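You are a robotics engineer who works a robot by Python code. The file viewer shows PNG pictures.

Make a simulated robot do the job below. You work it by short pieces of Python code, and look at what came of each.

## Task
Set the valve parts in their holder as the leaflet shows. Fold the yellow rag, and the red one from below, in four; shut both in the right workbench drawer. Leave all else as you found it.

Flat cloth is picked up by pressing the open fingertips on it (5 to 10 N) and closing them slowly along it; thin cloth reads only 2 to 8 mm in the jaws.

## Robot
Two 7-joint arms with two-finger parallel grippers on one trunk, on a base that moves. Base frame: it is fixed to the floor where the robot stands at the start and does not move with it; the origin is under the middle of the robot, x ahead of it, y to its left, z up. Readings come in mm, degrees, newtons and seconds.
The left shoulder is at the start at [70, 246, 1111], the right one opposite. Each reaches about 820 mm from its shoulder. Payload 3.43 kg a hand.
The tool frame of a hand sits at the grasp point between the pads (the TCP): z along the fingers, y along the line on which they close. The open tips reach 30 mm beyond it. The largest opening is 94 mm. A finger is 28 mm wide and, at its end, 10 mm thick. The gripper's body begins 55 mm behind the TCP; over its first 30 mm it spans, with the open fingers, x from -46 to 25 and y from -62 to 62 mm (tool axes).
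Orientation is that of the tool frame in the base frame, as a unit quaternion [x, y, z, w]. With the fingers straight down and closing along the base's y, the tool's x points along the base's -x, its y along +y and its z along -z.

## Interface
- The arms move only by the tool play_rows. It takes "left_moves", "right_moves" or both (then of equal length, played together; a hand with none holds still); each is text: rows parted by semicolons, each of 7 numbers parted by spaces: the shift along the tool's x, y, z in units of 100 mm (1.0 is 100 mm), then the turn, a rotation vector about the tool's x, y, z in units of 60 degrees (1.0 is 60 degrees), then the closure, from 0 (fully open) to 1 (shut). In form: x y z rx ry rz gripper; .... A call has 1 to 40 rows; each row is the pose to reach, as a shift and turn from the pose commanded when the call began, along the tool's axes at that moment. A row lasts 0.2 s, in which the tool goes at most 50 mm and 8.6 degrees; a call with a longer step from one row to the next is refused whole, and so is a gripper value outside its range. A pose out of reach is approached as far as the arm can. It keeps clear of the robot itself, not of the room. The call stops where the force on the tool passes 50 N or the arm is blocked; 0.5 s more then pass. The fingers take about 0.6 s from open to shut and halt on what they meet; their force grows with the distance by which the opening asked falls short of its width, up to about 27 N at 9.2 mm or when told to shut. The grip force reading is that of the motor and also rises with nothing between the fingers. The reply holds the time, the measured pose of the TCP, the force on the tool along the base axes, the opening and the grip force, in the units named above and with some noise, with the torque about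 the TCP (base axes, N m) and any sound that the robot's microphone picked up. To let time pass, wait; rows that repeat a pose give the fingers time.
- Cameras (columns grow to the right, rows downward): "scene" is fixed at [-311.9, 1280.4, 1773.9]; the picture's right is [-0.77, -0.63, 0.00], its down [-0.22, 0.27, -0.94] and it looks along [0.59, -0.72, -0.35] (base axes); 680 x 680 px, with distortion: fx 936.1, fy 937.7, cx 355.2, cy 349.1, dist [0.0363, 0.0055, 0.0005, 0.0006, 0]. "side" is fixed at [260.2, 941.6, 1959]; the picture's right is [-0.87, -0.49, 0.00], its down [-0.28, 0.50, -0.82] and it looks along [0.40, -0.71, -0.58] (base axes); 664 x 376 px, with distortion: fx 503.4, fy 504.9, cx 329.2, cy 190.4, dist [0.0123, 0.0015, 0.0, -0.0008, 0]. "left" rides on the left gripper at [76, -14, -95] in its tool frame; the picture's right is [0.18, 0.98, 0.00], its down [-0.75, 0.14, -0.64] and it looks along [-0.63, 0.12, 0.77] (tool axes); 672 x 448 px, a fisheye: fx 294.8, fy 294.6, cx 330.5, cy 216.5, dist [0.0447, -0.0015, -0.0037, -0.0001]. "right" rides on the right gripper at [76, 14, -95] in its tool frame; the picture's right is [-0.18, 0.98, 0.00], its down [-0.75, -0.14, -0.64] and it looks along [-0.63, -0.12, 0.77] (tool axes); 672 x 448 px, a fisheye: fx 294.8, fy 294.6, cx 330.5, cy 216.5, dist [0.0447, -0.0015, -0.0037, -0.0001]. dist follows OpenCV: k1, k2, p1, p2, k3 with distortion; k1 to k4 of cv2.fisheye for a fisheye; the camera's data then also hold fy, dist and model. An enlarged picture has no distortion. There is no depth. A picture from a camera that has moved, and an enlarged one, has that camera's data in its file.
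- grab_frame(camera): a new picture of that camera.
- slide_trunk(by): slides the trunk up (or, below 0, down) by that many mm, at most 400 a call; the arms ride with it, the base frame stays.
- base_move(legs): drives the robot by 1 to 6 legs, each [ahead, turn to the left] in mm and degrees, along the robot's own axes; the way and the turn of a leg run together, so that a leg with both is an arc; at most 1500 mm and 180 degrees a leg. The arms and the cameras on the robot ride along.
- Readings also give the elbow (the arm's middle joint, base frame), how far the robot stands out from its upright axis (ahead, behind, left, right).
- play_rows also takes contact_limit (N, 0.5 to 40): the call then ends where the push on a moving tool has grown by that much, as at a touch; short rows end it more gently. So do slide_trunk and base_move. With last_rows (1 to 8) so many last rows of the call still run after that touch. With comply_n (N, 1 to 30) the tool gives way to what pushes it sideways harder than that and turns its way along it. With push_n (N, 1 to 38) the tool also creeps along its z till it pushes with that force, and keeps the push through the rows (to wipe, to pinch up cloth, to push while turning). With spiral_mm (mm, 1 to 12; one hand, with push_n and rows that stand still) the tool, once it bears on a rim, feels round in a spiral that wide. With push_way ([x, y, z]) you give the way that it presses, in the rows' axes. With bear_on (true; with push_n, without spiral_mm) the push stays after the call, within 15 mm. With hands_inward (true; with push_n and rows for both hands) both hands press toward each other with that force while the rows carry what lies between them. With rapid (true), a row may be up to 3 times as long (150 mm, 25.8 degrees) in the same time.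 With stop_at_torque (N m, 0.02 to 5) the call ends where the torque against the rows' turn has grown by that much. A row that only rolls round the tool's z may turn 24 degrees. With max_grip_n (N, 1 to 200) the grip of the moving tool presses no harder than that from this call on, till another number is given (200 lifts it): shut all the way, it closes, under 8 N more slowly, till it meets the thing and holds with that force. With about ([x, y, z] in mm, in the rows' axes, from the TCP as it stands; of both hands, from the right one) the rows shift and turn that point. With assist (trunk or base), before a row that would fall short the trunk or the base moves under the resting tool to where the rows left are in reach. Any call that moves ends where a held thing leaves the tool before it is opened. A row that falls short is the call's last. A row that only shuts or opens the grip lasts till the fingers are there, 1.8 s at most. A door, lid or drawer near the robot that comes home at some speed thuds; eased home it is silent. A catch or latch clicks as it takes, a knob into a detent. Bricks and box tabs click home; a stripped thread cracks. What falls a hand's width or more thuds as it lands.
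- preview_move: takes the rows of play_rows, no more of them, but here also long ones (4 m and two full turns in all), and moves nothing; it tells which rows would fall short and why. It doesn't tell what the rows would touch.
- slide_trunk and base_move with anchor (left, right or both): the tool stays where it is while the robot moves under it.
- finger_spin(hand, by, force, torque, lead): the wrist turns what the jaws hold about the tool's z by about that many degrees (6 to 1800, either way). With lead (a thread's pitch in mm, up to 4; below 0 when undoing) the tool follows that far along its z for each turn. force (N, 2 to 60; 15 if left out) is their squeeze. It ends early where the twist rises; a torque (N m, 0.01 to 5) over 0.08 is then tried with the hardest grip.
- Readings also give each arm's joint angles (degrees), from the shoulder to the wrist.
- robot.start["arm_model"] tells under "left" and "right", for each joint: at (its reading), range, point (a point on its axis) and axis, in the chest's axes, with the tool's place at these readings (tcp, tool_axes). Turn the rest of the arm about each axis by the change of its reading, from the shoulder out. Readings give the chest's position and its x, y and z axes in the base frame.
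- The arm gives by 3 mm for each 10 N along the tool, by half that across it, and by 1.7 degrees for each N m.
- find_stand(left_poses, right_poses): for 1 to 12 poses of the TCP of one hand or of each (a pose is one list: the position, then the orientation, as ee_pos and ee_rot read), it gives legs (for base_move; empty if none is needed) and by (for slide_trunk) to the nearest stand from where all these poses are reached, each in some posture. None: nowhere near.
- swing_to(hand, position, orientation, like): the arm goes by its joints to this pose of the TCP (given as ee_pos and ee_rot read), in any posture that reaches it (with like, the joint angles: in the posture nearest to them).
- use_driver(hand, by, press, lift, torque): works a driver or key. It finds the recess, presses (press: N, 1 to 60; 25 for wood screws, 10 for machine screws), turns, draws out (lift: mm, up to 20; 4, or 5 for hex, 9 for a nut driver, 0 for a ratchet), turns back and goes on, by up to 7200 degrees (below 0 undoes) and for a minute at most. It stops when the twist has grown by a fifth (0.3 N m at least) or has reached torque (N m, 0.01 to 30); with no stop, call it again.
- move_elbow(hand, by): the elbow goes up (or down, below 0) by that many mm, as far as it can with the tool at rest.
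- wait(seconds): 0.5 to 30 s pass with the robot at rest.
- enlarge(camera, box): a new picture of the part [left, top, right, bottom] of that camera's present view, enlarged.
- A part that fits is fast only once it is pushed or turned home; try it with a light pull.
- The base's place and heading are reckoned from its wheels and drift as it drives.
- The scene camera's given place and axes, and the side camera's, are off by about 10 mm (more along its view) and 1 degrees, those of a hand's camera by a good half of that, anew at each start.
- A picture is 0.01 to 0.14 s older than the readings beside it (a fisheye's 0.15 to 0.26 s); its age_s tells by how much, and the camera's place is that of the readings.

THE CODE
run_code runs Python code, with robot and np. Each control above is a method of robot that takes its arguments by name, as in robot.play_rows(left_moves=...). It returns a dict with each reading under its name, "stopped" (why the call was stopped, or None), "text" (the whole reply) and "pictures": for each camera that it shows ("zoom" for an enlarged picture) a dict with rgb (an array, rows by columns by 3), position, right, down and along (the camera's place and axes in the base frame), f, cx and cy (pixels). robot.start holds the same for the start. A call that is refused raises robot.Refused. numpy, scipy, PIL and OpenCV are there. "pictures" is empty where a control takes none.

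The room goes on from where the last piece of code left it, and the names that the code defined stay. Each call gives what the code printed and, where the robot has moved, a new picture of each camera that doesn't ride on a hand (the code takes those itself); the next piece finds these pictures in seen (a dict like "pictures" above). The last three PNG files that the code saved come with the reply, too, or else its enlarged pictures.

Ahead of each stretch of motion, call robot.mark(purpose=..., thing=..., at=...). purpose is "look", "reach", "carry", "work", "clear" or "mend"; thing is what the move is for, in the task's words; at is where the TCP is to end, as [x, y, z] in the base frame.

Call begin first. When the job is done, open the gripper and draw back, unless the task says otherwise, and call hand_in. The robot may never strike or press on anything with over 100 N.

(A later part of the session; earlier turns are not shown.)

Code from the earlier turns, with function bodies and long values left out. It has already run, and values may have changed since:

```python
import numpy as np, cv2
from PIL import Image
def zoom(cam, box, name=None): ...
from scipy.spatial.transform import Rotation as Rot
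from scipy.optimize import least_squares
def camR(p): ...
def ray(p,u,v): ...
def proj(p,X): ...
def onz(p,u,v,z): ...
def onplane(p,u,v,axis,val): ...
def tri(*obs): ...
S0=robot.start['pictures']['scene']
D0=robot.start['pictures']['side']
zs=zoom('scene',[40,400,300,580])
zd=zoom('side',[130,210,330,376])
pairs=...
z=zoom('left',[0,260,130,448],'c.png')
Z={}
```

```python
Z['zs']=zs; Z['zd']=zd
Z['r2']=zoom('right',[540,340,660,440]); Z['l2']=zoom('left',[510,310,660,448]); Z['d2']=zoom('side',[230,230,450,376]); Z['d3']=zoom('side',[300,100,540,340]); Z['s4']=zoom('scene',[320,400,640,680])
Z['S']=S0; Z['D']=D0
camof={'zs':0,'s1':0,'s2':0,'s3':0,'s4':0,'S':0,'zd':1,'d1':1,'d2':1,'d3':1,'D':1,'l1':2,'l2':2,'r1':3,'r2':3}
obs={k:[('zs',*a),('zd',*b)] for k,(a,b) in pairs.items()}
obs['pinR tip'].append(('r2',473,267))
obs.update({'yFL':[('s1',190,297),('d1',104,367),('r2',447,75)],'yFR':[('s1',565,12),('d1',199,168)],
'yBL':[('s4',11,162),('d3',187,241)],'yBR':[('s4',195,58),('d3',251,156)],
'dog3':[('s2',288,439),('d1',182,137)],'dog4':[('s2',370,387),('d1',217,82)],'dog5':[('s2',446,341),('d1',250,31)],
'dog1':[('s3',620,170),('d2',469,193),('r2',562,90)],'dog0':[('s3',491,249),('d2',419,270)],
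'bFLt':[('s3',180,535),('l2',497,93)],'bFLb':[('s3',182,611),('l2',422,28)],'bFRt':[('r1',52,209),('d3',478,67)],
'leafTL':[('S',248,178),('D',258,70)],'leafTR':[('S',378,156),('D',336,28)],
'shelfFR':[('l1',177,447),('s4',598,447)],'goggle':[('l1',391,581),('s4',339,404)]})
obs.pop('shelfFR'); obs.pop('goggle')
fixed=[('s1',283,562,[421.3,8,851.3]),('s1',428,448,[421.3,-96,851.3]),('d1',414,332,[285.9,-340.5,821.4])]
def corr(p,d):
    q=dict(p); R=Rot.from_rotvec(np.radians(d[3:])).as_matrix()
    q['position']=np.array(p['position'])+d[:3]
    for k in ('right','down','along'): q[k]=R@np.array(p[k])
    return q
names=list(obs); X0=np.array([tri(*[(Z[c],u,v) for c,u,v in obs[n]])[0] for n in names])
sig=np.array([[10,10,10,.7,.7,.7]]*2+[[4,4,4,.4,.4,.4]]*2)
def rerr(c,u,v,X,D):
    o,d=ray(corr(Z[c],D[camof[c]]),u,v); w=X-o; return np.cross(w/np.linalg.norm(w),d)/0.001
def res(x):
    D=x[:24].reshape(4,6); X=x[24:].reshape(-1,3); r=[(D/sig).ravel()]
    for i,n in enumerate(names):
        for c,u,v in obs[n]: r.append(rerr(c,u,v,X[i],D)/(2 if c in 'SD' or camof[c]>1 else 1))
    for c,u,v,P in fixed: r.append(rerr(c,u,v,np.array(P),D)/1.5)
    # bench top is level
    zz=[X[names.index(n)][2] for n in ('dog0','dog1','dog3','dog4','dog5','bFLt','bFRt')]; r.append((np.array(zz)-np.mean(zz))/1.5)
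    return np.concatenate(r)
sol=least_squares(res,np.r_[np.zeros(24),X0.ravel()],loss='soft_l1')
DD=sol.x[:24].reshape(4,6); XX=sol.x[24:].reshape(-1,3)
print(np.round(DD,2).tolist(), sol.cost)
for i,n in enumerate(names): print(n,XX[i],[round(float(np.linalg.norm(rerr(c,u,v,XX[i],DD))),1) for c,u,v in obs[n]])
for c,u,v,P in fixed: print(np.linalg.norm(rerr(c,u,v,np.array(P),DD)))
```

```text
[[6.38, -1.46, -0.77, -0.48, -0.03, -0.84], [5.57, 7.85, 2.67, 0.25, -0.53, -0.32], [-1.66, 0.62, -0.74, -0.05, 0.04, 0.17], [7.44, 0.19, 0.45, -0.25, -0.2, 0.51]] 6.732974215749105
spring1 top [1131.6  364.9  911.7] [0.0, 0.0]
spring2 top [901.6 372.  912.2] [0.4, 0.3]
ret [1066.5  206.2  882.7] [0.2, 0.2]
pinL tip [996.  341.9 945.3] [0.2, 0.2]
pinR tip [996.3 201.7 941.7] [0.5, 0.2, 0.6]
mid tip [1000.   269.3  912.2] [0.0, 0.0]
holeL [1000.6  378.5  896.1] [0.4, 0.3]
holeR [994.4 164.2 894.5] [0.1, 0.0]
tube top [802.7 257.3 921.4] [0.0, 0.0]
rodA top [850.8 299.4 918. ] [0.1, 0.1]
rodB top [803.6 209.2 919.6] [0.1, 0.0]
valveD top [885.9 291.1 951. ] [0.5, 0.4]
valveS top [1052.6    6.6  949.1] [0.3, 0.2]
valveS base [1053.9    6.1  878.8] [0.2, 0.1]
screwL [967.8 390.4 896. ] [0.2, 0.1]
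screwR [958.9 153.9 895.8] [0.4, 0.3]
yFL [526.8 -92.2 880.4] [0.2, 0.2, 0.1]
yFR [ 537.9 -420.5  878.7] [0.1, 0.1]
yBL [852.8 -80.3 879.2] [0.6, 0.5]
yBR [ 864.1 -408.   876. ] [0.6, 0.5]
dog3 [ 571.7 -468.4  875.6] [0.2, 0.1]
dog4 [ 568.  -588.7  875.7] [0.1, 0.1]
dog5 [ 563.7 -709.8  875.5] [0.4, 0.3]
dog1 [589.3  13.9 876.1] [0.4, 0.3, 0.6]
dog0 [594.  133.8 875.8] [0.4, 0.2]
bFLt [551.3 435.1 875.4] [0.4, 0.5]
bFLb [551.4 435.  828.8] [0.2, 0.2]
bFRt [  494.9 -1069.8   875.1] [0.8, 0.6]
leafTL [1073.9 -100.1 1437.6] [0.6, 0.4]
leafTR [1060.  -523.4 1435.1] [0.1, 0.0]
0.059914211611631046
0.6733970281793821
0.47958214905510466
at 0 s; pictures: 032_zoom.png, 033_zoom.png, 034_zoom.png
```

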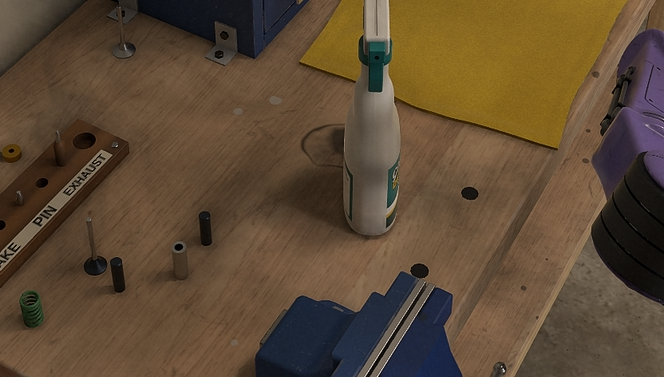

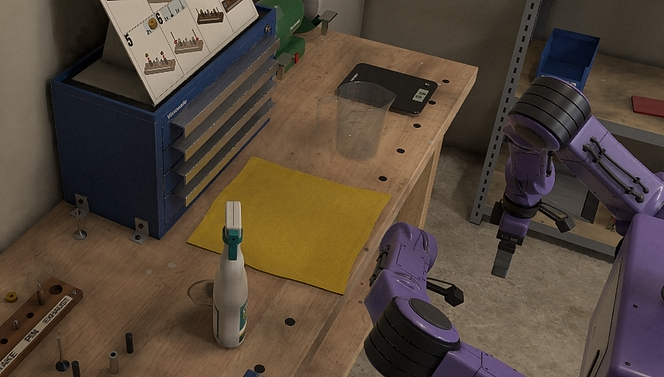

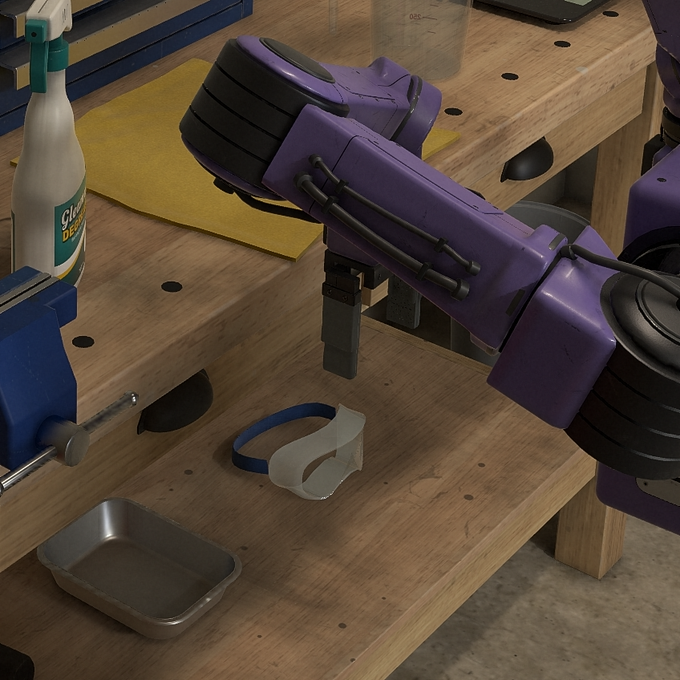

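```python
def C(p,i): return corr(p,DD[i])
def zc(cam,box,name=None):
    z=zoom(cam,box,name); return C(z,0) if cam=='scene' else C(z,1) if cam=='side' else z
L0=robot.grab_frame(camera='left')['pictures']['left']; R0=robot.grab_frame(camera='right')['pictures']['right']
Lc=C(L0,2); Rc=C(R0,3); Sc=C(S0,0); Dc=C(D0,1)
def show(n,*o):
    X,e=tri(*o); print(n,X,np.round(e,1)); return X
show('shelf FL',(Lc,447,139),(Rc,577,130))
show('shelf FR',(Lc,39,81),(Rc,168,172))
show('shelf FR2',(Lc,39,81),(C(Z['s4'],0),598,447))
show('goggle',(Lc,122,160),(Rc,288,228),(C(Z['s4'],0),312,452))
show('handle L',(Lc,350,267),(Rc,610,281),(C(Z['s4'],0),178,405))
show('mallet end',(Lc,392,200),(Rc,541,197))
show('bottle top',(Sc,344,378),(Dc,357,232))
print('bottle base',onz(C(Z['d2'],1),371,222,875))
show('vise jaw a',(C(Z['s3'],0),440,152),(C(Z['d2'],1),424,283))
show('vise handle',(C(Z['s3'],0),563,331),(C(Z['d2'],1),499,368),(C(Z['l2'],2),515,117))
show('chest top FL',(Sc,303,316),(Dc,310,171))
show('chest bot FL',(Sc,302,452),(Dc,311,251))
show('chest top FR',(Sc,442,270),(Dc,383,107))
print('chest BL',onz(C(zs,0),481,160,875))
print('bench BL',onz(C(zd,1),120,264,875))
print('jug',onz(C(Z['d1'],1),131,75,875))
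for y in (0,): print('handle R',onplane(C(Z['s2'],0),398,510,0,535))
for uv in [(110,663),(0,582)]:
    print('cart',[onz(Sc,*uv,z) for z in (700,800,900)])
for uv in [(482,151),(581,187),(672,280),(550,270)]: print('cartL',[onz(Lc,*uv,z) for z in (0,150,800)])
zz=C(zoom('left',[0,50,260,310]),2)
for uv in [(522,278),(605,298),(458,145)]: print('base',onz(zz,*uv,100),onz(zz,*uv,250))
zoom('left',[420,120,672,372],'a.png'); zoom('left',[290,220,410,320],'b.png'); zoom('scene',[520,420,610,510],'c.png')
```

```text
shelf FL [602.8 325.  234.7] [5.2 5.2]
shelf FR [ 552.6 -956.6  241.2] [12.1 12.1]
shelf FR2 [  601.2 -1078.9   133.2] [16.4 16.4]
goggle [ 819.  -636.3  257.5] [7.1 5.5 1.8]
handle L [587.8   5.2 755.2] [3.7 1.3 4.5]
mallet end [827.2 219.8 263.5] [1.1 1.1]
bottle top [ 682.9   67.1 1144.3] [0.1 0.1]
bottle base [665.6 100.5 875. ]
vise jaw a [ 544.3  241.8 1005.7] [0.8 0.8]
vise handle [468.8 233.7 923.3] [1.5 1.4 0.8]
chest top FL [ 899.6  -67.8 1182.6] [0.4 0.4]
chest bot FL [909.1 -69.5 874.1] [1.1 1.1]
chest top FR [ 887.4 -553.3 1176.8] [2. 2.]
chest BL [1152.3  -73.1  875. ]
bench BL [1170.7  414.4  875. ]
jug [ 660.6 -555.8  875. ]
handle R [ 535.  -585.5  784.4]
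cart [array([861.3, 488.7, 700. ]), array([752.5, 562.4, 800. ]), array([643.8, 636. , 900. ])]
cart [array([1227.4,  471.4,  700. ]), array([1084.5,  546.7,  800. ]), array([941.7, 621.9, 900. ])]
cartL [array([702.3, 613.3,  -0. ]), array([646.9, 509.1, 150. ]), array([406.9,  57.8, 800. ])]
cartL [array([ 723. , 1283.2,    0. ]), array([ 664.4, 1076. ,  150. ]), array([410.6, 178. , 800. ])]
cartL [array([1349.2, 4072. ,    0. ]), array([1194.3, 3435.7,  150. ]), array([522.9, 678.5, 800. ])]
cartL [array([1323.3, 1556.2,    0. ]), array([1172.4, 1307. ,  150. ]), array([518.3, 227. , 800. ])]
base [ 259.9 -108.3  100. ] [ 274.  -100.7  250. ]
base [255.8 105.8 100. ] [270.6  76.7 250. ]
base [ 100.6 -262.1  100. ] [ 142.  -228.1  250. ]
at 0 s; pictures: a.png, b.png, c.png
```

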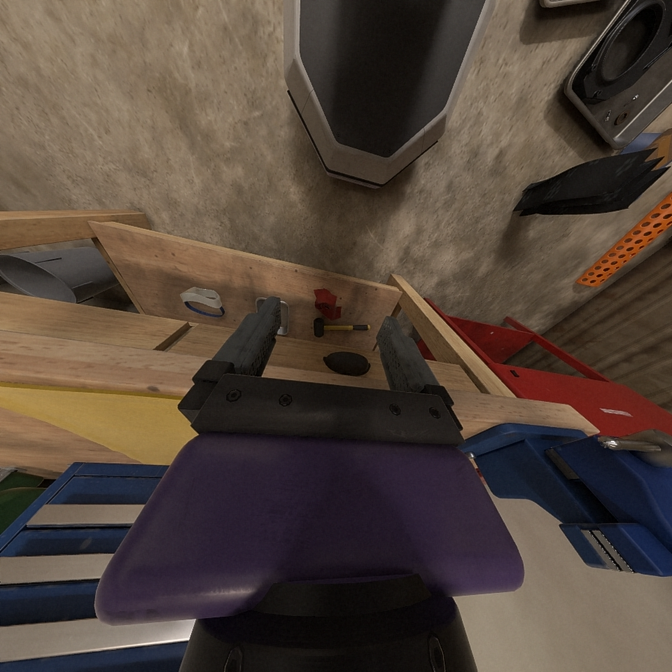

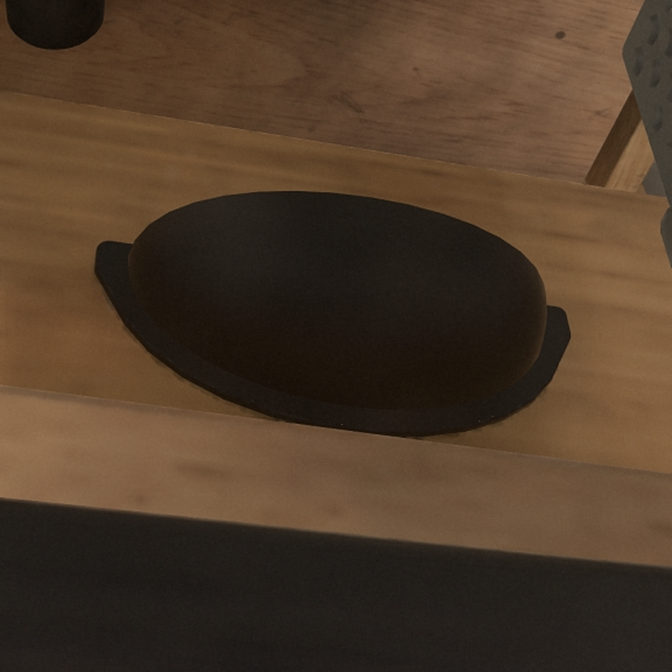

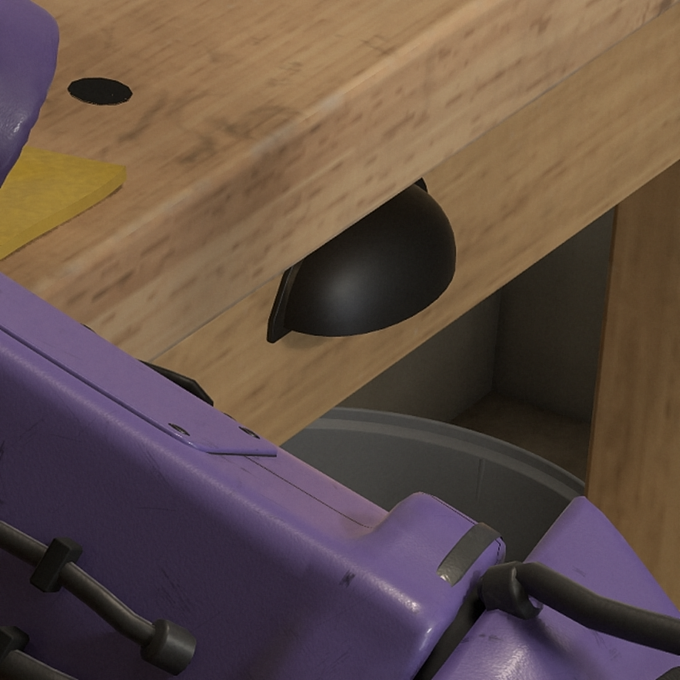

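```python
zoom('side',[370,80,530,220],'a.png'); zoom('scene',[0,480,200,680],'b.png'); zoom('side',[490,0,664,260],'c.png')
```

```text
at 0 s; pictures: a.png, b.png, c.png
```

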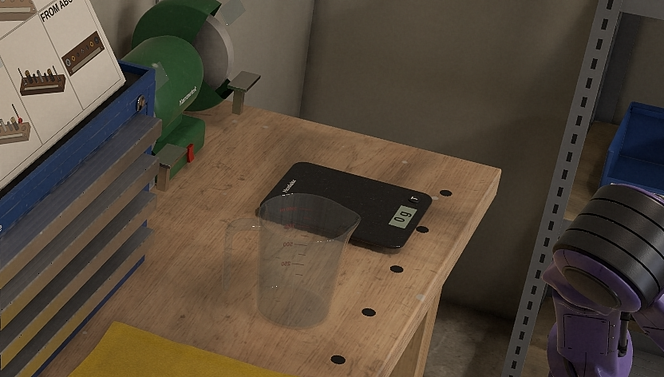

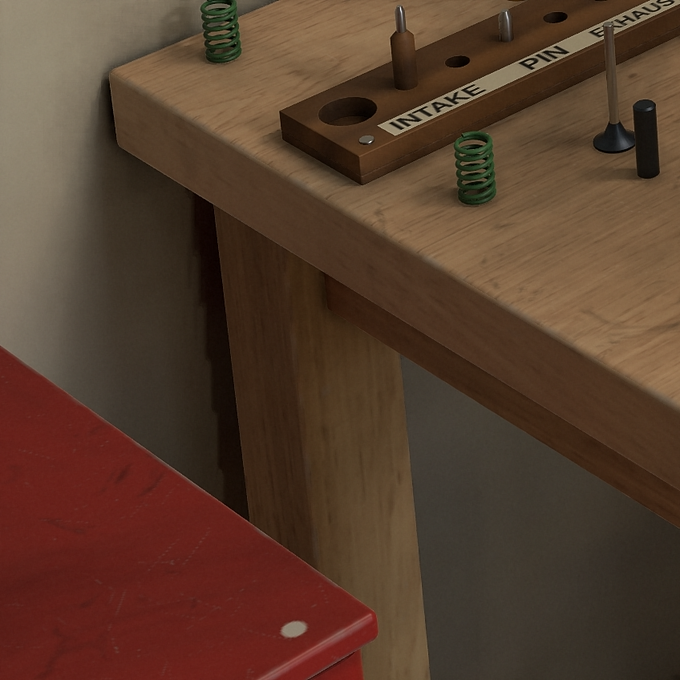

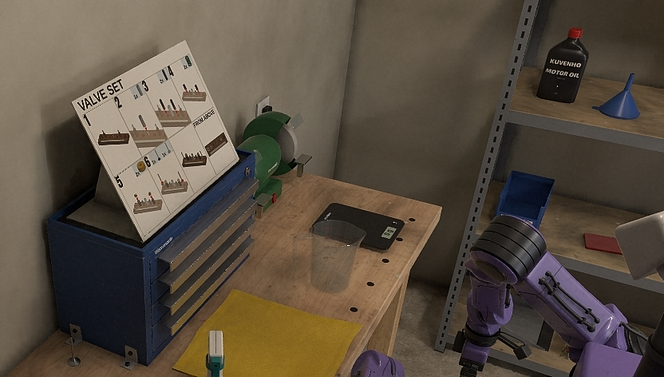

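```python
zoom('side',[305,240,415,330],'a.png'); zoom('side',[235,110,345,190],'b.png'); zoom('side',[140,255,280,360],'c.png')
q=Rot.from_matrix(np.array([[0,1,0],[1,0,0],[0,0,-1.]]).T).as_quat(); print(q)
ps=[[1132,365,905],[1000,378,960],[1053,6,940],[803,209,915],[1000,270,1000]]
r=robot.find_stand(left_poses=[list(p)+list(q) for p in ps]); print(r['text'])
```

```text
[0.7 0.7 0.  0. ]
legs: None
by: None
at 0 s; pictures: scene, side, a.png, b.png, c.png
```

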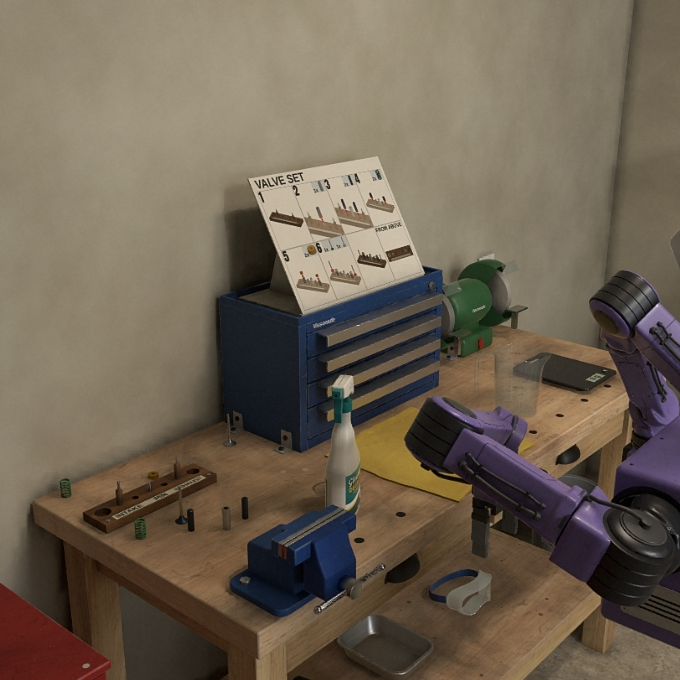

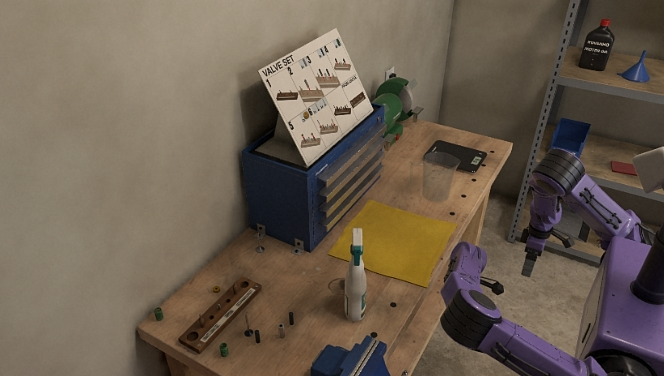

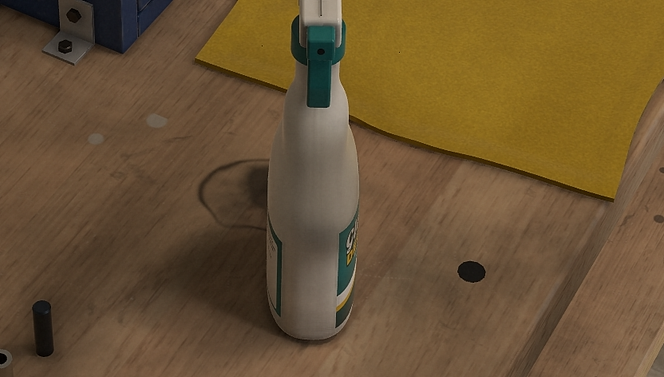

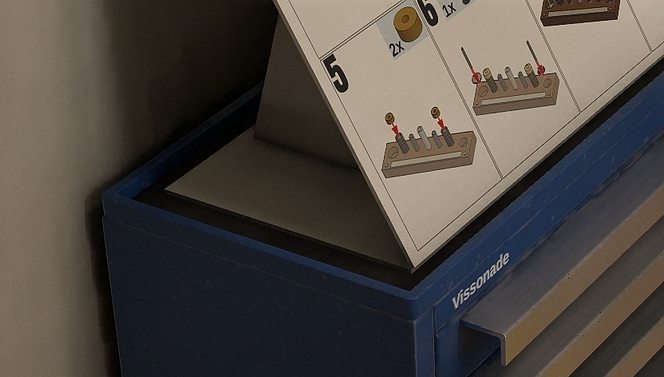

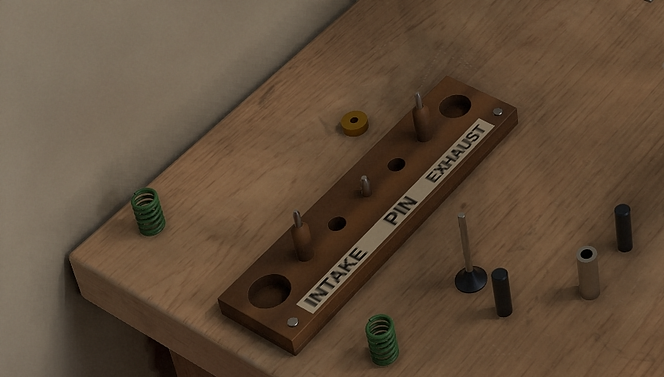

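```python
def Rhand(yaw,tilt=0,roll=0):
    # yaw 0: home (tool x=-X, y=+Y, z down). tilt: about tool y (fingers swing toward -tool x if >0); roll about tool x
    R0=np.array([[-1,0,0],[0,1,0],[0,0,-1.]]).T
    return Rot.from_euler('z',yaw,degrees=True).as_matrix()@R0@Rot.from_euler('y',-tilt,degrees=True).as_matrix()@Rot.from_euler('x',roll,degrees=True).as_matrix()
def Q(R): return [float(v) for v in Rot.from_matrix(R).as_quat()]
print(Rhand(0,30)[:,2])
for name,p in [('holder',[1000,270,950]),('spr1',[1132,365,905]),('valve',[1053,6,940]),('ret',[1066,206,905])]:
  for yaw,tilt in [(-90,0),(0,0),(0,30),(0,60)]:
    for h in ('left','right'):
        r=robot.find_stand(**{h+'_poses':[p+Q(Rhand(yaw,tilt))]}); print(name,yaw,tilt,h,r.get('legs'),r.get('by'))
```

```text
[ 0.5  0.  -0.9]
holder -90 0 left [[0.0, 14.0], [309.2, 0.0], [0.0, -44.0]] 0.0
holder -90 0 right [[0.0, 26.6], [335.4, 0.0], [0.0, 33.4]] 0.0
holder 0 0 left [[0.0, 14.0], [309.2, 0.0], [0.0, -44.0]] 0.0
holder 0 0 right [[0.0, 26.6], [335.4, 0.0], [0.0, 33.4]] 0.0
holder 0 30 left [[0.0, 14.0], [309.2, 0.0], [0.0, -29.0]] 0.0
holder 0 30 right [[0.0, 36.9], [375.0, 0.0], [0.0, -6.9]] 0.0
holder 0 60 left [[0.0, 14.0], [309.2, 0.0], [0.0, -14.0]] 0.0
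holder 0 60 right [[0.0, 36.9], [375.0, 0.0], [0.0, -21.9]] 0.0
spr1 -90 0 left [[0.0, 60.9], [772.2, 0.0], [0.0, -150.9]] 0.0
spr1 -90 0 right [[0.0, 60.9], [772.2, 0.0], [0.0, -0.9]] 0.0
spr1 0 0 left [[0.0, 60.9], [772.2, 0.0], [0.0, -150.9]] 0.0
spr1 0 0 right [[0.0, 60.9], [772.2, 0.0], [0.0, -0.9]] 0.0
spr1 0 30 left [[0.0, 26.6], [335.4, 0.0], [0.0, -86.6]] 0.0
spr1 0 30 right [[0.0, 60.9], [772.2, 0.0], [0.0, -30.9]] 0.0
spr1 0 60 left [[0.0, 14.0], [309.2, 0.0], [0.0, -44.0]] -100.0
spr1 0 60 right [[0.0, 60.3], [604.7, 0.0], [0.0, -30.3]] 0.0
valve -90 0 left [[0.0, 14.0], [309.2, 0.0], [0.0, -74.0]] 0.0
valve -90 0 right [[0.0, 14.0], [309.2, 0.0], [0.0, 46.0]] 0.0
valve 0 0 left [[0.0, 14.0], [309.2, 0.0], [0.0, -74.0]] 0.0
valve 0 0 right [[0.0, 14.0], [309.2, 0.0], [0.0, 46.0]] 0.0
valve 0 30 left [[225.0, 0.0], [0.0, -60.0]] 0.0
valve 0 30 right [[0.0, 14.0], [309.2, 0.0], [0.0, 16.0]] 0.0
valve 0 60 left [[0.0, -18.4], [237.2, 0.0], [0.0, -11.6]] 0.0
valve 0 60 right [[0.0, 14.0], [309.2, 0.0], [0.0, 1.0]] 0.0
ret -90 0 left [[0.0, 26.6], [335.4, 0.0], [0.0, -86.6]] 0.0
ret -90 0 right [[0.0, 26.6], [335.4, 0.0], [0.0, 33.4]] 0.0
ret 0 0 left [[0.0, 26.6], [335.4, 0.0], [0.0, -86.6]] 0.0
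ret 0 0 right [[0.0, 26.6], [335.4, 0.0], [0.0, 33.4]] 0.0
ret 0 30 left [[0.0, 14.0], [309.2, 0.0], [0.0, -44.0]] 0.0
ret 0 30 right [[0.0, 36.9], [375.0, 0.0], [0.0, -6.9]] 0.0
ret 0 60 left [[0.0, 14.0], [309.2, 0.0], [0.0, -29.0]] 0.0
ret 0 60 right [[0.0, 26.6], [335.4, 0.0], [0.0, 3.4]] 0.0
at 0 s; pictures: scene, side
```

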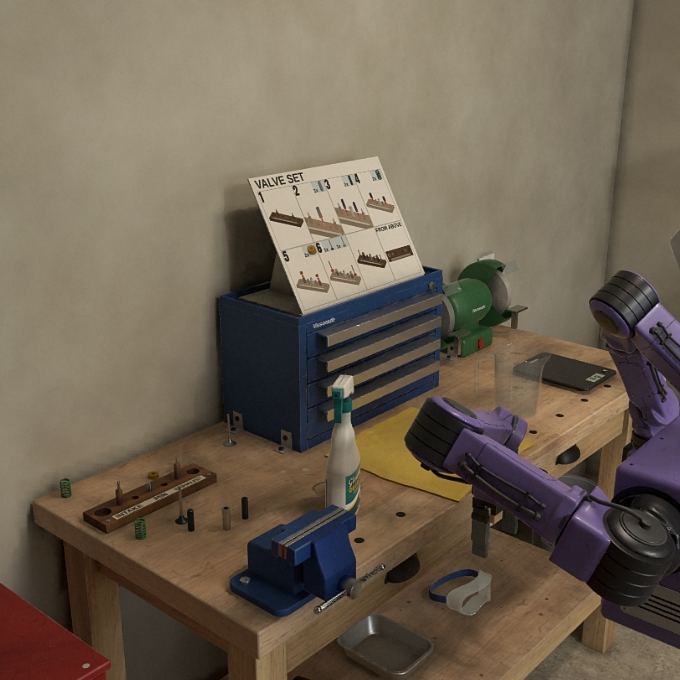

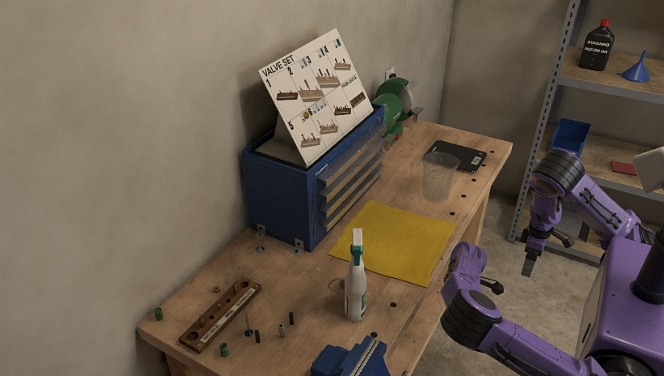

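```python
za=zc('side',[520,200,664,376],'a.png'); zb=zc('scene',[500,420,680,680],'b.png')
v=C(Z['s3'],0)
for n,uv,z in [('vise base corner FL',(245,470),887),('vise base BL',(95,385),887)]: print(n,onz(v,*uv,z))
print('handle left end',onz(v,364,463,923)); print('jaw left end',onz(v,257,262,1006)); print('front jaw corner',onz(v,293,280,1006), onz(v,482,172,1006))
print('knob',onz(v,483,400,923))
show('anvil',(v,147,262),(C(Z['d2'],1),258,352))
show('anvil2',(v,250,202),(C(Z['d2'],1),299,297))
def draw(p,pts,name,col=(255,0,0),r=3):
    im=p['rgb'].copy()
    for P in pts:
        u=proj(p,P); cv2.circle(im,(int(round(u[0])),int(round(u[1]))),r,col,1,cv2.LINE_AA)
    Image.fromarray(im).save(name)
print(proj(za,[[120,150,1200],[120,-150,1200],[120,150,900],[120,-150,900],[0,0,1111]]))
print(proj(zb,[[120,150,1200],[120,-150,1200],[120,150,900],[120,-150,900],[70,246,1111]]))
```

```text
vise base corner FL [550.4 388.3 887. ]
vise base BL [662.3 383.8 887. ]
handle left end [474.5 384.1 923. ]
jaw left end [ 545.7  380.7 1006. ]
front jaw corner [ 521.1  381.7 1006. ] [ 513.9  243.4 1006. ]
knob [462.2 306.8 923. ]
anvil [665.7 336.6 938.5] [1.9 1.9]
anvil2 [658.8 267.1 944.4] [1. 1.]
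[[536.  269.2]
 [561.9  73.8]
 [447.2 460.8]
 [484.  260. ]
 [656.6 268.6]]
[[458.4  94. ]
 [661.9 -79. ]
 [402.4 577.2]
 [600.5 348.7]
 [455.9 355.6]]
at 0 s; pictures: a.png, b.png
```

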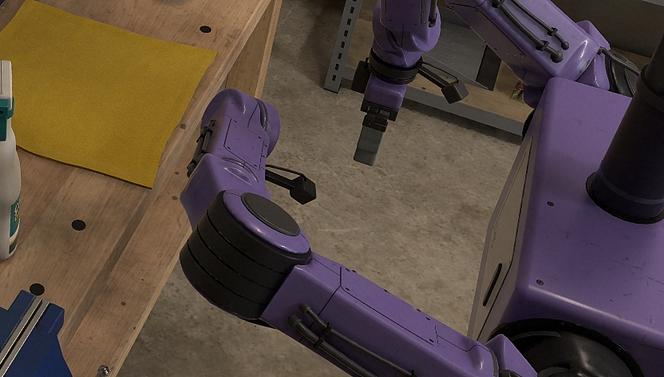

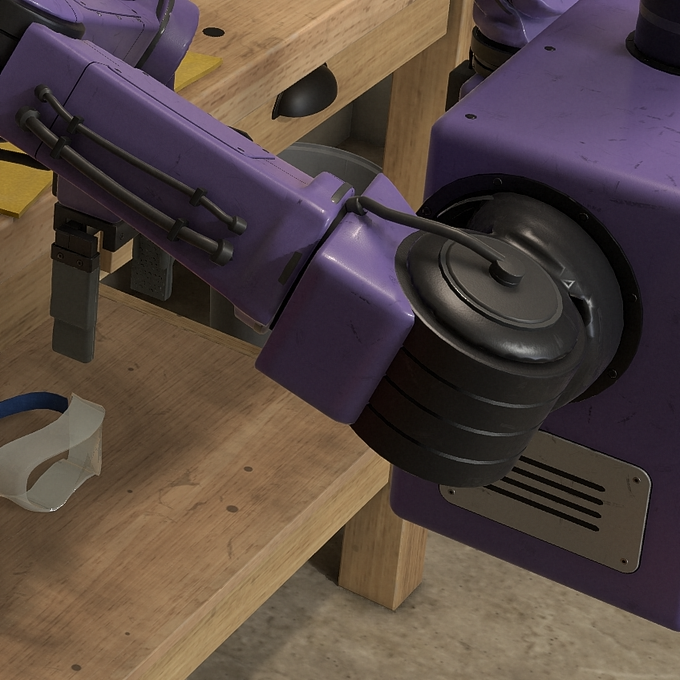

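```python
zl=C(zoom('left',[0,50,260,310]),2); zr=C(zoom('right',[0,60,340,400]),3)
show('base front R low',(zl,522,278),(zr,407,198)); show('base side R',(zl,458,145),(zr,364,146))
zl2=C(zoom('left',[420,120,672,372]),2)
for uv in [(516,212),(578,281),(610,147),(568,85)]: print('floor',onz(zl2,*uv,0),onz(zl2,*uv,100))
za=C(zoom('left',[390,80,500,190],'a.png'),2); zb=C(zoom('right',[510,70,620,180],'b.png'),3)
zc_=C(zoom('right',[300,0,560,130],'c.png'),3)
```

```text
base front R low [ 256.3 -105.7  115.8] [5.4 5.4]
base side R [  89.8 -262.2   90.4] [8.3 8.3]
floor [205.6 807.3   0. ] [219.7 718.  100. ]
floor [ 420.6 1500.7    0. ] [ 412.6 1340.3  100. ]
floor [-39.4 992.7  -0. ] [ -0.3 884.4 100. ]
floor [-120.2  669.2    0. ] [-72.8 594.  100. ]
at 0 s; pictures: a.png, b.png, c.png
```

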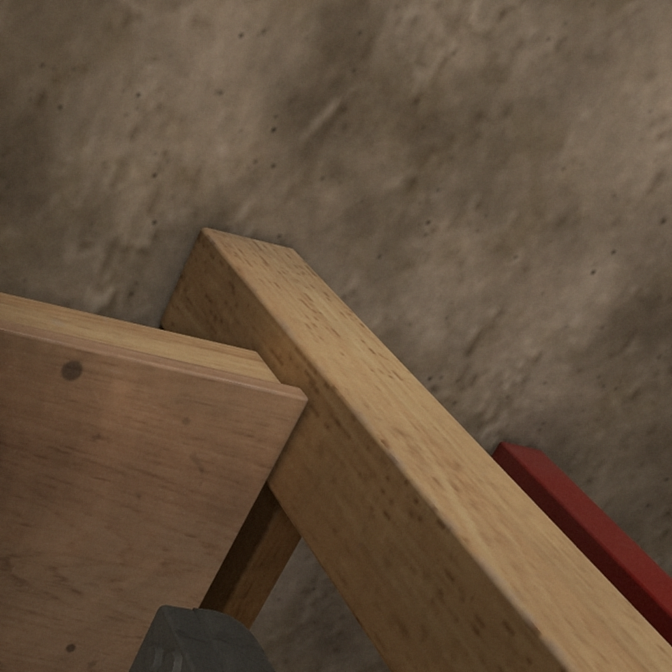

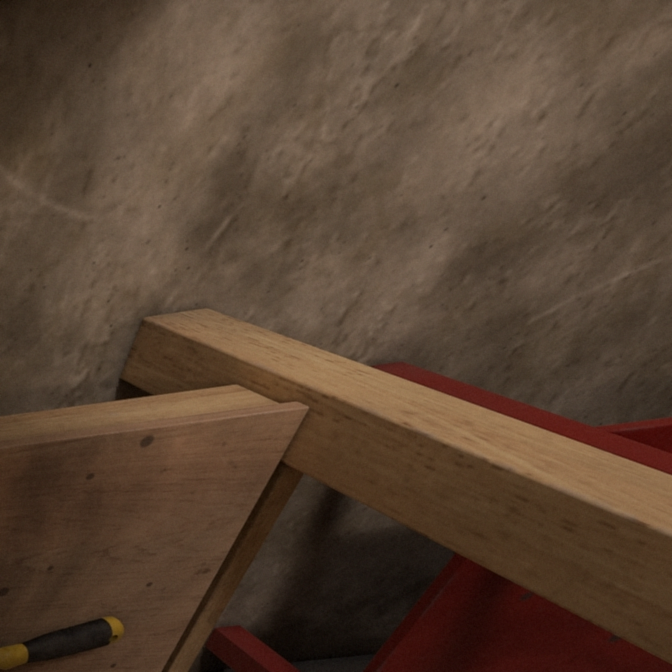

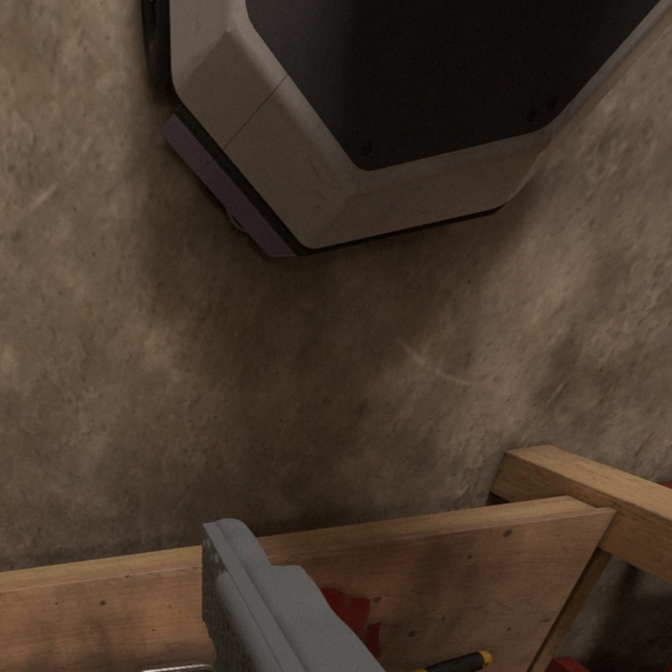

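```python
show('leg inner',(za,204,229),(zb,143,319)); show('leg outer',(za,294,249),(zb,208,309)); show('shelf corner',(za,306,399),(zb,307,406)); show('knot',(za,71,370),(zb,147,441)); show('cart foot',(za,500,443),(zb,372,366))
AM=robot.start['arm_model']
def fk_chest(h,q):
    m=AM[h]; R=np.eye(3); t=np.zeros(3); pts=[]; axs=[]
    for i in range(7):
        p=np.array(m['point'][i]); a=np.array(m['axis'][i]); a=a/np.linalg.norm(a)
        pts.append(R@p+t); axs.append(R@a)
        Ri=Rot.from_rotvec(a*np.radians(q[i]-m['at'][i])).as_matrix()
        t=R@(p-Ri@p)+t; R=R@Ri
    Rt=np.array(m['tool_axes']).T
    return R@np.array(m['tcp'])+t, R@Rt, np.array(pts), np.array(axs)
def Rz(a): return Rot.from_euler('z',a,degrees=True).as_matrix()
def ik(h,P,R,stand,q0,wq=0.02,elbow_up=0.0):
    # stand: x,y,heading,chest z
    Rb=Rz(stand[2]); o=np.array([stand[0],stand[1],stand[3]])
    Pc=Rb.T@(np.array(P,float)-o); Rc=Rb.T@R
    rg=np.array(AM[h]['range']); q0=np.clip(np.array(q0,float),rg[:,0]+1,rg[:,1]-1)
    def f(q):
        p,Rt,pts,_=fk_chest(h,q)
        return np.r_[(p-Pc),np.degrees(Rot.from_matrix(Rt@Rc.T).as_rotvec())*3,wq*(q-q0),elbow_up*(pts[3][2]-300)]
    s=least_squares(f,q0,bounds=(rg[:,0],rg[:,1]))
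    p,Rt,pts,_=fk_chest(h,s.x)
    return s.x, float(np.linalg.norm(f(s.x)[:6])), (Rb@pts.T).T+o
qr=robot.start['right_joint angles']; ql=robot.start['left_joint angles']
for st,h,q0,yaw in [((290,270,70,1211),'right',qr,88),((290,230,-70,1211),'left',ql,-92)]:
    q=q0; print(h)
    for P in [[700,240,1230],[803,257,1050],[803,257,930],[1000,270,980],[902,372,920],[1132,365,915],[1066,206,908],[1053,6,960]]:
        q,e,pts=ik(h,P,Rhand(yaw),st,q); print(P,q,round(e,1),'elbow',pts[3])
```

```text
leg inner [594.2 330.3  -9.3] [3.8 3.8]
leg outer [593.3 394.   -1.9] [3.9 3.9]
shelf corner [608.4 327.7 233.6] [3.8 3.8]
knot [615.4 190.4 237.8] [3.5 3.5]
cart foot [696.5 609.2   2.9] [5.2 5.2]
right
[700, 240, 1230] [ 113.   -23.  -125.1  144.  -164.   108.6   -2.8] 74.7 elbow [ 544.5  515.  1334.6]
[803, 257, 1050] [  96.4  -12.5  -94.1  142.7 -132.3  107.2   -2.4] 0.0 elbow [ 611.6  532.7 1245.5]
[803, 257, 930] [  80.8  -12.3  -73.8  139.8 -102.5  103.2    0.2] 0.0 elbow [ 610.7  529.7 1156.6]
[1000, 270, 980] [  82.4   14.2  -87.2   97.6 -117.9  109.6   14.7] 0.0 elbow [ 731.7  471.8 1173.6]
[902, 372, 920] [  75.7  -13.3  -83.4  114.3 -106.4  105.2   26.5] 0.0 elbow [ 605.1  526.4 1136.7]
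[1132, 365, 915] [  72.4   36.2  -87.9   39.9 -106.1  101.9   53.2] 0.0 elbow [ 798.8  378.  1144.7]
[1066, 206, 908] [  73.9   33.   -78.    73.9 -108.9  100.5   21.9] 0.0 elbow [ 790.3  392.5 1142.3]
[1053, 6, 960] [  73.5   61.6  -76.    61.4 -116.   105.     4.8] 0.0 elbow [ 833.6  259.1 1172.5]
left
[700, 240, 1230] [ 170.    95.2   83.9  144.    94.5  159.2 -172. ] 149.6 elbow [ 820.2  344.6 1213.5]
[803, 257, 1050] [  13.2  147.   116.6  144.    70.    40.7 -172. ] 116.3 elbow [ 701.1  347.1 1436.4]
[803, 257, 930] [  -5.1  147.   108.1  142.8   72.9    4.3 -172. ] 20.7 elbow [ 725.9  283.  1436.8]
[1000, 270, 980] [ -35.6  147.   111.5   97.6   46.3  -52.1 -103.2] 0.0 elbow [ 763.8  177.7 1390. ]
[902, 372, 920] [ -21.2  138.8   97.   114.2   45.7  -32.3 -132.4] 0.0 elbow [ 771.3  251.  1394.6]
[1132, 365, 915] [-52.1 107.4 129.3  39.7  36.  -73.1 -87.8] 0.1 elbow [ 832.9  286.6 1236.1]
[1066, 206, 908] [-49.4 133.  131.6  74.1  34.7 -52.7 -85.2] 0.0 elbow [ 810.   184.8 1314.2]
[1053, 6, 960] [-58.8 147.  147.   61.1  35.5 -66.9 -57.1] 5.0 elbow [ 779.2  107.1 1311.1]
at 0 s; pictures: none, as the robot has not moved
```

```python
from scipy.spatial.transform import Slerp
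ST=dict(robot.start); GR={'left':0.,'right':0.}
def upd(r):
    for k,v in r.items():
        if k not in ('pictures',): ST[k]=v
    return r
def pose(h): return np.array(ST[h+'_ee_pos'],float), Rot.from_quat(ST[h+'_ee_rot']).as_matrix()
def ang(Ra,Rb): return np.degrees(Rot.from_matrix(Ra.T@Rb).magnitude())
def dense(start,wps,rad=40):
    # wps: (P,R,g) ; None keeps the last value. returns fine samples with rounded corners
    P=[np.array(start[0],float)];R=[start[1]];G=[start[2]]
    for w in wps:
        w=list(w)+[None]*(3-len(w))
        P.append(P[-1] if w[0] is None else np.array(w[0],float)); R.append(R[-1] if w[1] is None else w[1]); G.append(G[-1] if w[2] is None else w[2])
    n=len(P); sl=Slerp(np.arange(n),Rot.from_matrix(R)); P=np.array(P)
    T=np.linspace(0,n-1,200*(n-1)+1); X=np.stack([np.interp(T,np.arange(n),P[:,i]) for i in range(3)],1)
    for i in range(1,n-1):
        la=np.linalg.norm(P[i]-P[i-1]); lb=np.linalg.norm(P[i+1]-P[i])
        if la<1 or lb<1 or rad<=0: continue
        a=min(rad/la,.5); b=min(rad/lb,.5); m=(T>=i-a)&(T<=i+b)
        s=np.where(T[m]<i,.5*(T[m]-(i-a))/a,.5+.5*(T[m]-i)/b)[:,None]
        A=P[i]+(P[i-1]-P[i])*a; B=P[i]+(P[i+1]-P[i])*b
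        X[m]=(1-s)**2*A+2*s*(1-s)*P[i]+s**2*B
    return X,sl(T),np.interp(T,np.arange(n),G)
def costs(d,step,astep):
    X,RR,G=d
    c=np.maximum(np.linalg.norm(np.diff(X,axis=0),axis=1)/step,np.degrees((RR[:-1].inv()*RR[1:]).magnitude())/astep)
    c=np.maximum(c,np.abs(np.diff(G))/0.35); return np.r_[0,np.cumsum(c+1e-9)]
def prof(n,ease=True):
    v=np.ones(n)
    if ease and n>=3:
        v[0]=v[-1]=.4
        if n>=6: v[1]=v[-2]=.78
    return np.cumsum(v)/v.sum(), v.sum()
def nrows(c,ease=True):
    n=1
    while prof(n,ease)[1]<c: n+=1
    return n
def sample(d,c,n,ease=True):
    s=prof(n,ease)[0]*c[-1]; idx=np.interp(s,c,np.arange(len(c))); out=[]
    for t in idx:
        i=min(int(t),len(c)-2); f=t-i
        out.append((d[0][i]*(1-f)+d[0][i+1]*f, d[1][i+(f>.5)].as_matrix(), d[2][i]*(1-f)+d[2][i+1]*f))
    return out
def rowtxt(h,samples,base=None):
    P0,R0=base or pose(h); o=[]
    for P,R,g in samples:
        s=R0.T@(P-P0)/100; w=np.degrees(Rot.from_matrix(R0.T@R).as_rotvec())/60
        o.append(' '.join('%.5f'%v for v in [*s,*w,min(max(g,0),1)]))
    return '; '.join(o)
def rep(r,hs=('left','right')):
    print('t',r.get('t'),'stopped:',r.get('stopped'))
    for h in hs:
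        if h+'_ee_pos' in r: print(' ',h,r[h+'_ee_pos'],'w',r[h+'_width'],'gf',r[h+'_grip_force'],'F',r[h+'_wrist_force'],'M',r[h+'_moment'],'elb',r[h+'_elbow'],'q',np.round(r[h+'_joint angles']))
    known=('t:','left_','right_','trunk travel','robot x','stands out','chest')
    for l in r['text'].split('\n'):
        if l.strip() and not l.startswith(known): print('  |',l)
def mkrows(left=None,right=None,step=45,astep=8,rad=40,ease=True,hold=0):
    ds={}
    for h,w in (('left',left),('right',right)):
        if w is not None:
            d=dense((*pose(h),GR[h]),w,rad); ds[h]=(d,costs(d,step,astep))
    n=max(nrows(c[-1],ease) for d,c in ds.values())
    S={h:sample(d,c,n,ease) for h,(d,c) in ds.items()}
    for h in S: S[h]+= [S[h][-1]]*hold
    return S
def play(S,quiet=False,**kw):
    r=upd(robot.play_rows(**{h+'_moves':rowtxt(h,S[h]) for h in S},**kw))
    for h in S: GR[h]=float(S[h][-1][2])
    if not quiet: rep(r,tuple(S))
    return r
def go(left=None,right=None,step=45,astep=8,rad=40,ease=True,hold=0,quiet=False,**kw):
    return play(mkrows(left,right,step,astep,rad,ease,hold),quiet,**kw)
def prev(left=None,right=None,step=45,astep=8,rad=40):
    S=mkrows(left,right,step,astep,rad); r=robot.preview_move(**{h+'_moves':rowtxt(h,S[h]) for h in S}); print(len(list(S.values())[0]),'rows:',r['text']); return r
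def gw(w): return 1-w/94.
def mark(p,t,at): robot.mark(purpose=p,thing=t,at=[float(v) for v in at])
prev(left=[([300,250,881],Rhand(0))],right=[([200,-520,1110],Rhand(18))])
q=qr
for P,st,yaw in [([200,-520,1210],(0,0,0,1211),18),([842,280,1210],(285,270,70,1211),88),([803,257,1000],(285,270,70,1211),88)]:
    q,e,pts=ik('right',P,Rhand(yaw),st,q); print(q,e,pts[3])
```

```text
9 rows: left hand would fall short: row 8, 9 (row 8: joint 4 at its end (1 is at the shoulder); short by 24.0 mm and 0.0 degrees; the last pose is in reach with the trunk moved by 100.0 mm; with assist the robot looks for a place from which the rows are in reach)
right hand would fall short: row 6, 7, 8, 9 (row 6: the arm would meet the robot's body; short by 8.0 mm and 0.0 degrees; another posture of the arm reaches the last pose; with assist the robot looks for a place from which the rows are in reach)
[ 117.6  -13.  -108.9  122.4 -164.   115.6    8. ] 2.922624651752879 [ 320.9 -208.5 1353.4]
[ 117.1  -12.8 -109.2  122.4 -164.   116.2    7.4] 2.925713707349288 [ 591.8  501.1 1351.5]
[  92.4  -11.1  -84.5  141.8 -119.4  102.6   -0.6] 0.012913765425560086 [ 614.   532.8 1220.4]
at 0 s; pictures: scene, side
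```

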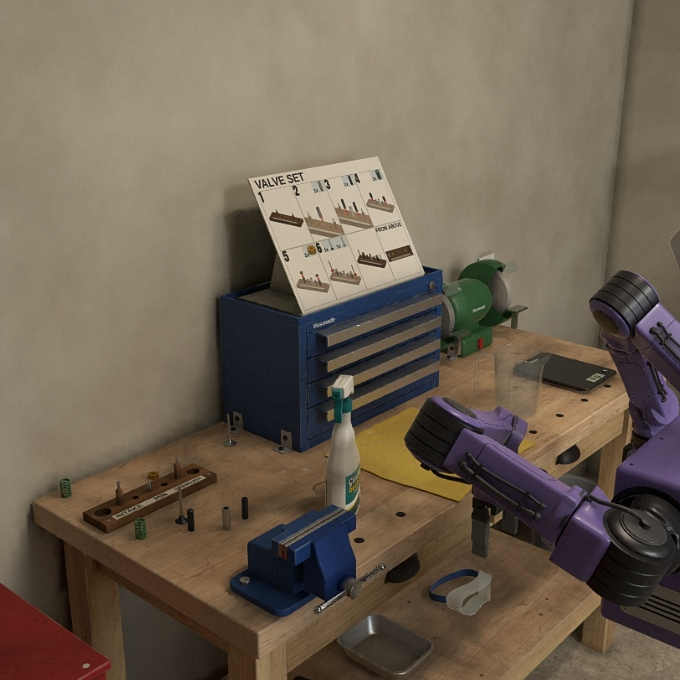

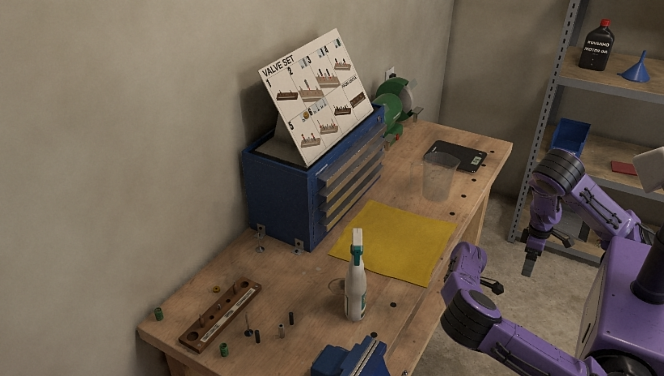

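```python
def family(h,P,R,st,n=60,seed=0):
    rg=np.array(AM[h]['range']); rs=np.random.RandomState(seed); out=[]
    for i in range(n):
        q0=rg[:,0]+(rg[:,1]-rg[:,0])*rs.rand(7)
        q,e,pts=ik(h,P,R,st,q0,wq=0.003)
        if e<1: out.append((q,pts[3],np.min(np.r_[q-rg[:,0],rg[:,1]-q])))
    return out
for st in [(297,335,55,1231)]:
  for P in [[840,280,1200],[803,257,930],[1000,270,980],[1132,365,915]]:
    print(st,P)
    F=family('right',P,Rhand(88),st,40)
    F=[f for f in F if f[1][2]>1090]
    for q,e,m in sorted(F,key=lambda f:-f[2])[:7]: print('  ',np.round(q),np.round(e),round(m))
```

```text
(297, 335, 55, 1231) [840, 280, 1200]
   [ 75. 121. 130. 125.  62. 136. 106.] [ 682.    3. 1284.] 17
   [  73.  122.  131.  125.  -17. -134.   27.] [ 680.    3. 1288.] 16
   [ 71. 123. 132. 125.  66. 132. 108.] [ 677.    3. 1294.] 15
   [  69.  124.  133.  125.  -18. -130.   23.] [ 673.    3. 1301.] 14
   [ 67. 125. 134. 125.  70. 128. 109.] [ 670.    3. 1307.] 13
   [  62.  128.  137.  125.  -20. -122.   15.] [ 659.    4. 1327.] 10
   [ 93. 115. 117. 125.  42. 155.  95.] [ 705.   12. 1239.] 9
(297, 335, 55, 1231) [803, 257, 930]
   [ 152.   24.  -47.  137.   41.  -10. -120.] [ 731.  284. 1447.] 7
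   [ 147.   20.  -47.  137.   65.  -16. -138.] [ 728.  316. 1442.] 7
   [157.  28. -48. 137.   4.  -8. -87.] [ 732.  257. 1448.] 7
   [157.  28. -48. 137.   5.  -8. -87.] [ 732.  257. 1448.] 7
   [107. -14. -57. 137. -99.  69.   6.] [ 664.  505. 1298.] 7
   [160.  30. -48. 137. 154.   9. 113.] [ 733.  239. 1448.] 7
   [ 53. 125.  91. 137.  64.  64. 144.] [ 682.   12. 1316.] 7
(297, 335, 55, 1231) [1000, 270, 980]
   [ 82. 104.  87.  95.  63.  94. 110.] [ 752.   53. 1235.] 43
   [ 72. 104.  95.  95. -60. -91. -15.] [ 753.   55. 1246.] 43
   [ 88. 104.  82.  95. -61. -96. -13.] [ 751.   52. 1228.] 43
   [ 67. 104.  98.  95.  67.  90. 112.] [ 754.   56. 1251.] 43
   [ 62. 104. 102.  95.  69.  89. 112.] [ 755.   58. 1257.] 43
   [112. 106.  64.  95.  51. 103. 106.] [ 747.   51. 1199.] 41
   [ 116.  106.   61.   95.  -64. -105.   -9.] [ 747.   51. 1194.] 41
(297, 335, 55, 1231) [1132, 365, 915]
   [ 67.  59. 107.  31.  58.  94.  89.] [ 824.  250. 1172.] 29
   [84. 58. 63. 31. 92. 85. 92.] [ 828.  258. 1200.] 29
   [ 90.  56.  45.  31. 108.  81.  91.] [ 829.  267. 1210.] 29
   [ 91.  55.  41.  31. 111.  80.  91.] [ 829.  269. 1212.] 29
   [ 87.  57.  54.  31. 100.  83.  91.] [ 828.  262. 1205.] 29
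   [  75.   26.  -87.   31. -109.   96.   59.] [ 802.  357. 1166.] 29
   [ 64.  59. 115.  31. -70. -96. -33.] [ 823.  250. 1167.] 29
at 0 s; pictures: none, as the robot has not moved
```

```python
prev(left=[([380,230,881],Rhand(0))],right=[([400,-280,980],Rhand(30))])
prev(right=[([430,-270,980],Rhand(33))])
q=qr
for P,st,yaw in [([430,-270,1100],(0,0,0,1231),33),([803,300,1050],(297,335,55,1231),88),([803,257,935],(297,335,55,1231),88)]:
    q,e,pts=ik('right',P,Rhand(yaw),st,q); print(q,e,pts[3])
```

```text
8 rows: right hand would fall short: row 8 (row 8: the arm would meet the robot's body; short by 14.0 mm and 2.0 degrees; another posture of the arm reaches the last pose; with assist the robot looks for a place from which the rows are in reach)
7 rows: right hand would fall short: row 6, 7 (row 6: the arm would meet the robot's body; short by 7.0 mm and 1.0 degrees; another posture of the arm reaches the last pose; with assist the robot looks for a place from which the rows are in reach)
[ 161.3  -23.   -15.4  119.9 -162.1   60.7   99.5] 0.018840562068162734 [ 183.3 -140.3 1477.3]
[ 164.    -3.6  -46.5  140.7 -164.    38.8   69.9] 0.010493231715548773 [ 598.5  330.6 1504.6]
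[ 154.8   25.   -47.8  137.4 -159.5    9.8   69.4] 0.009530789300308333 [ 727.3  272.3 1451.7]
at 0 s; pictures: scene, side
```

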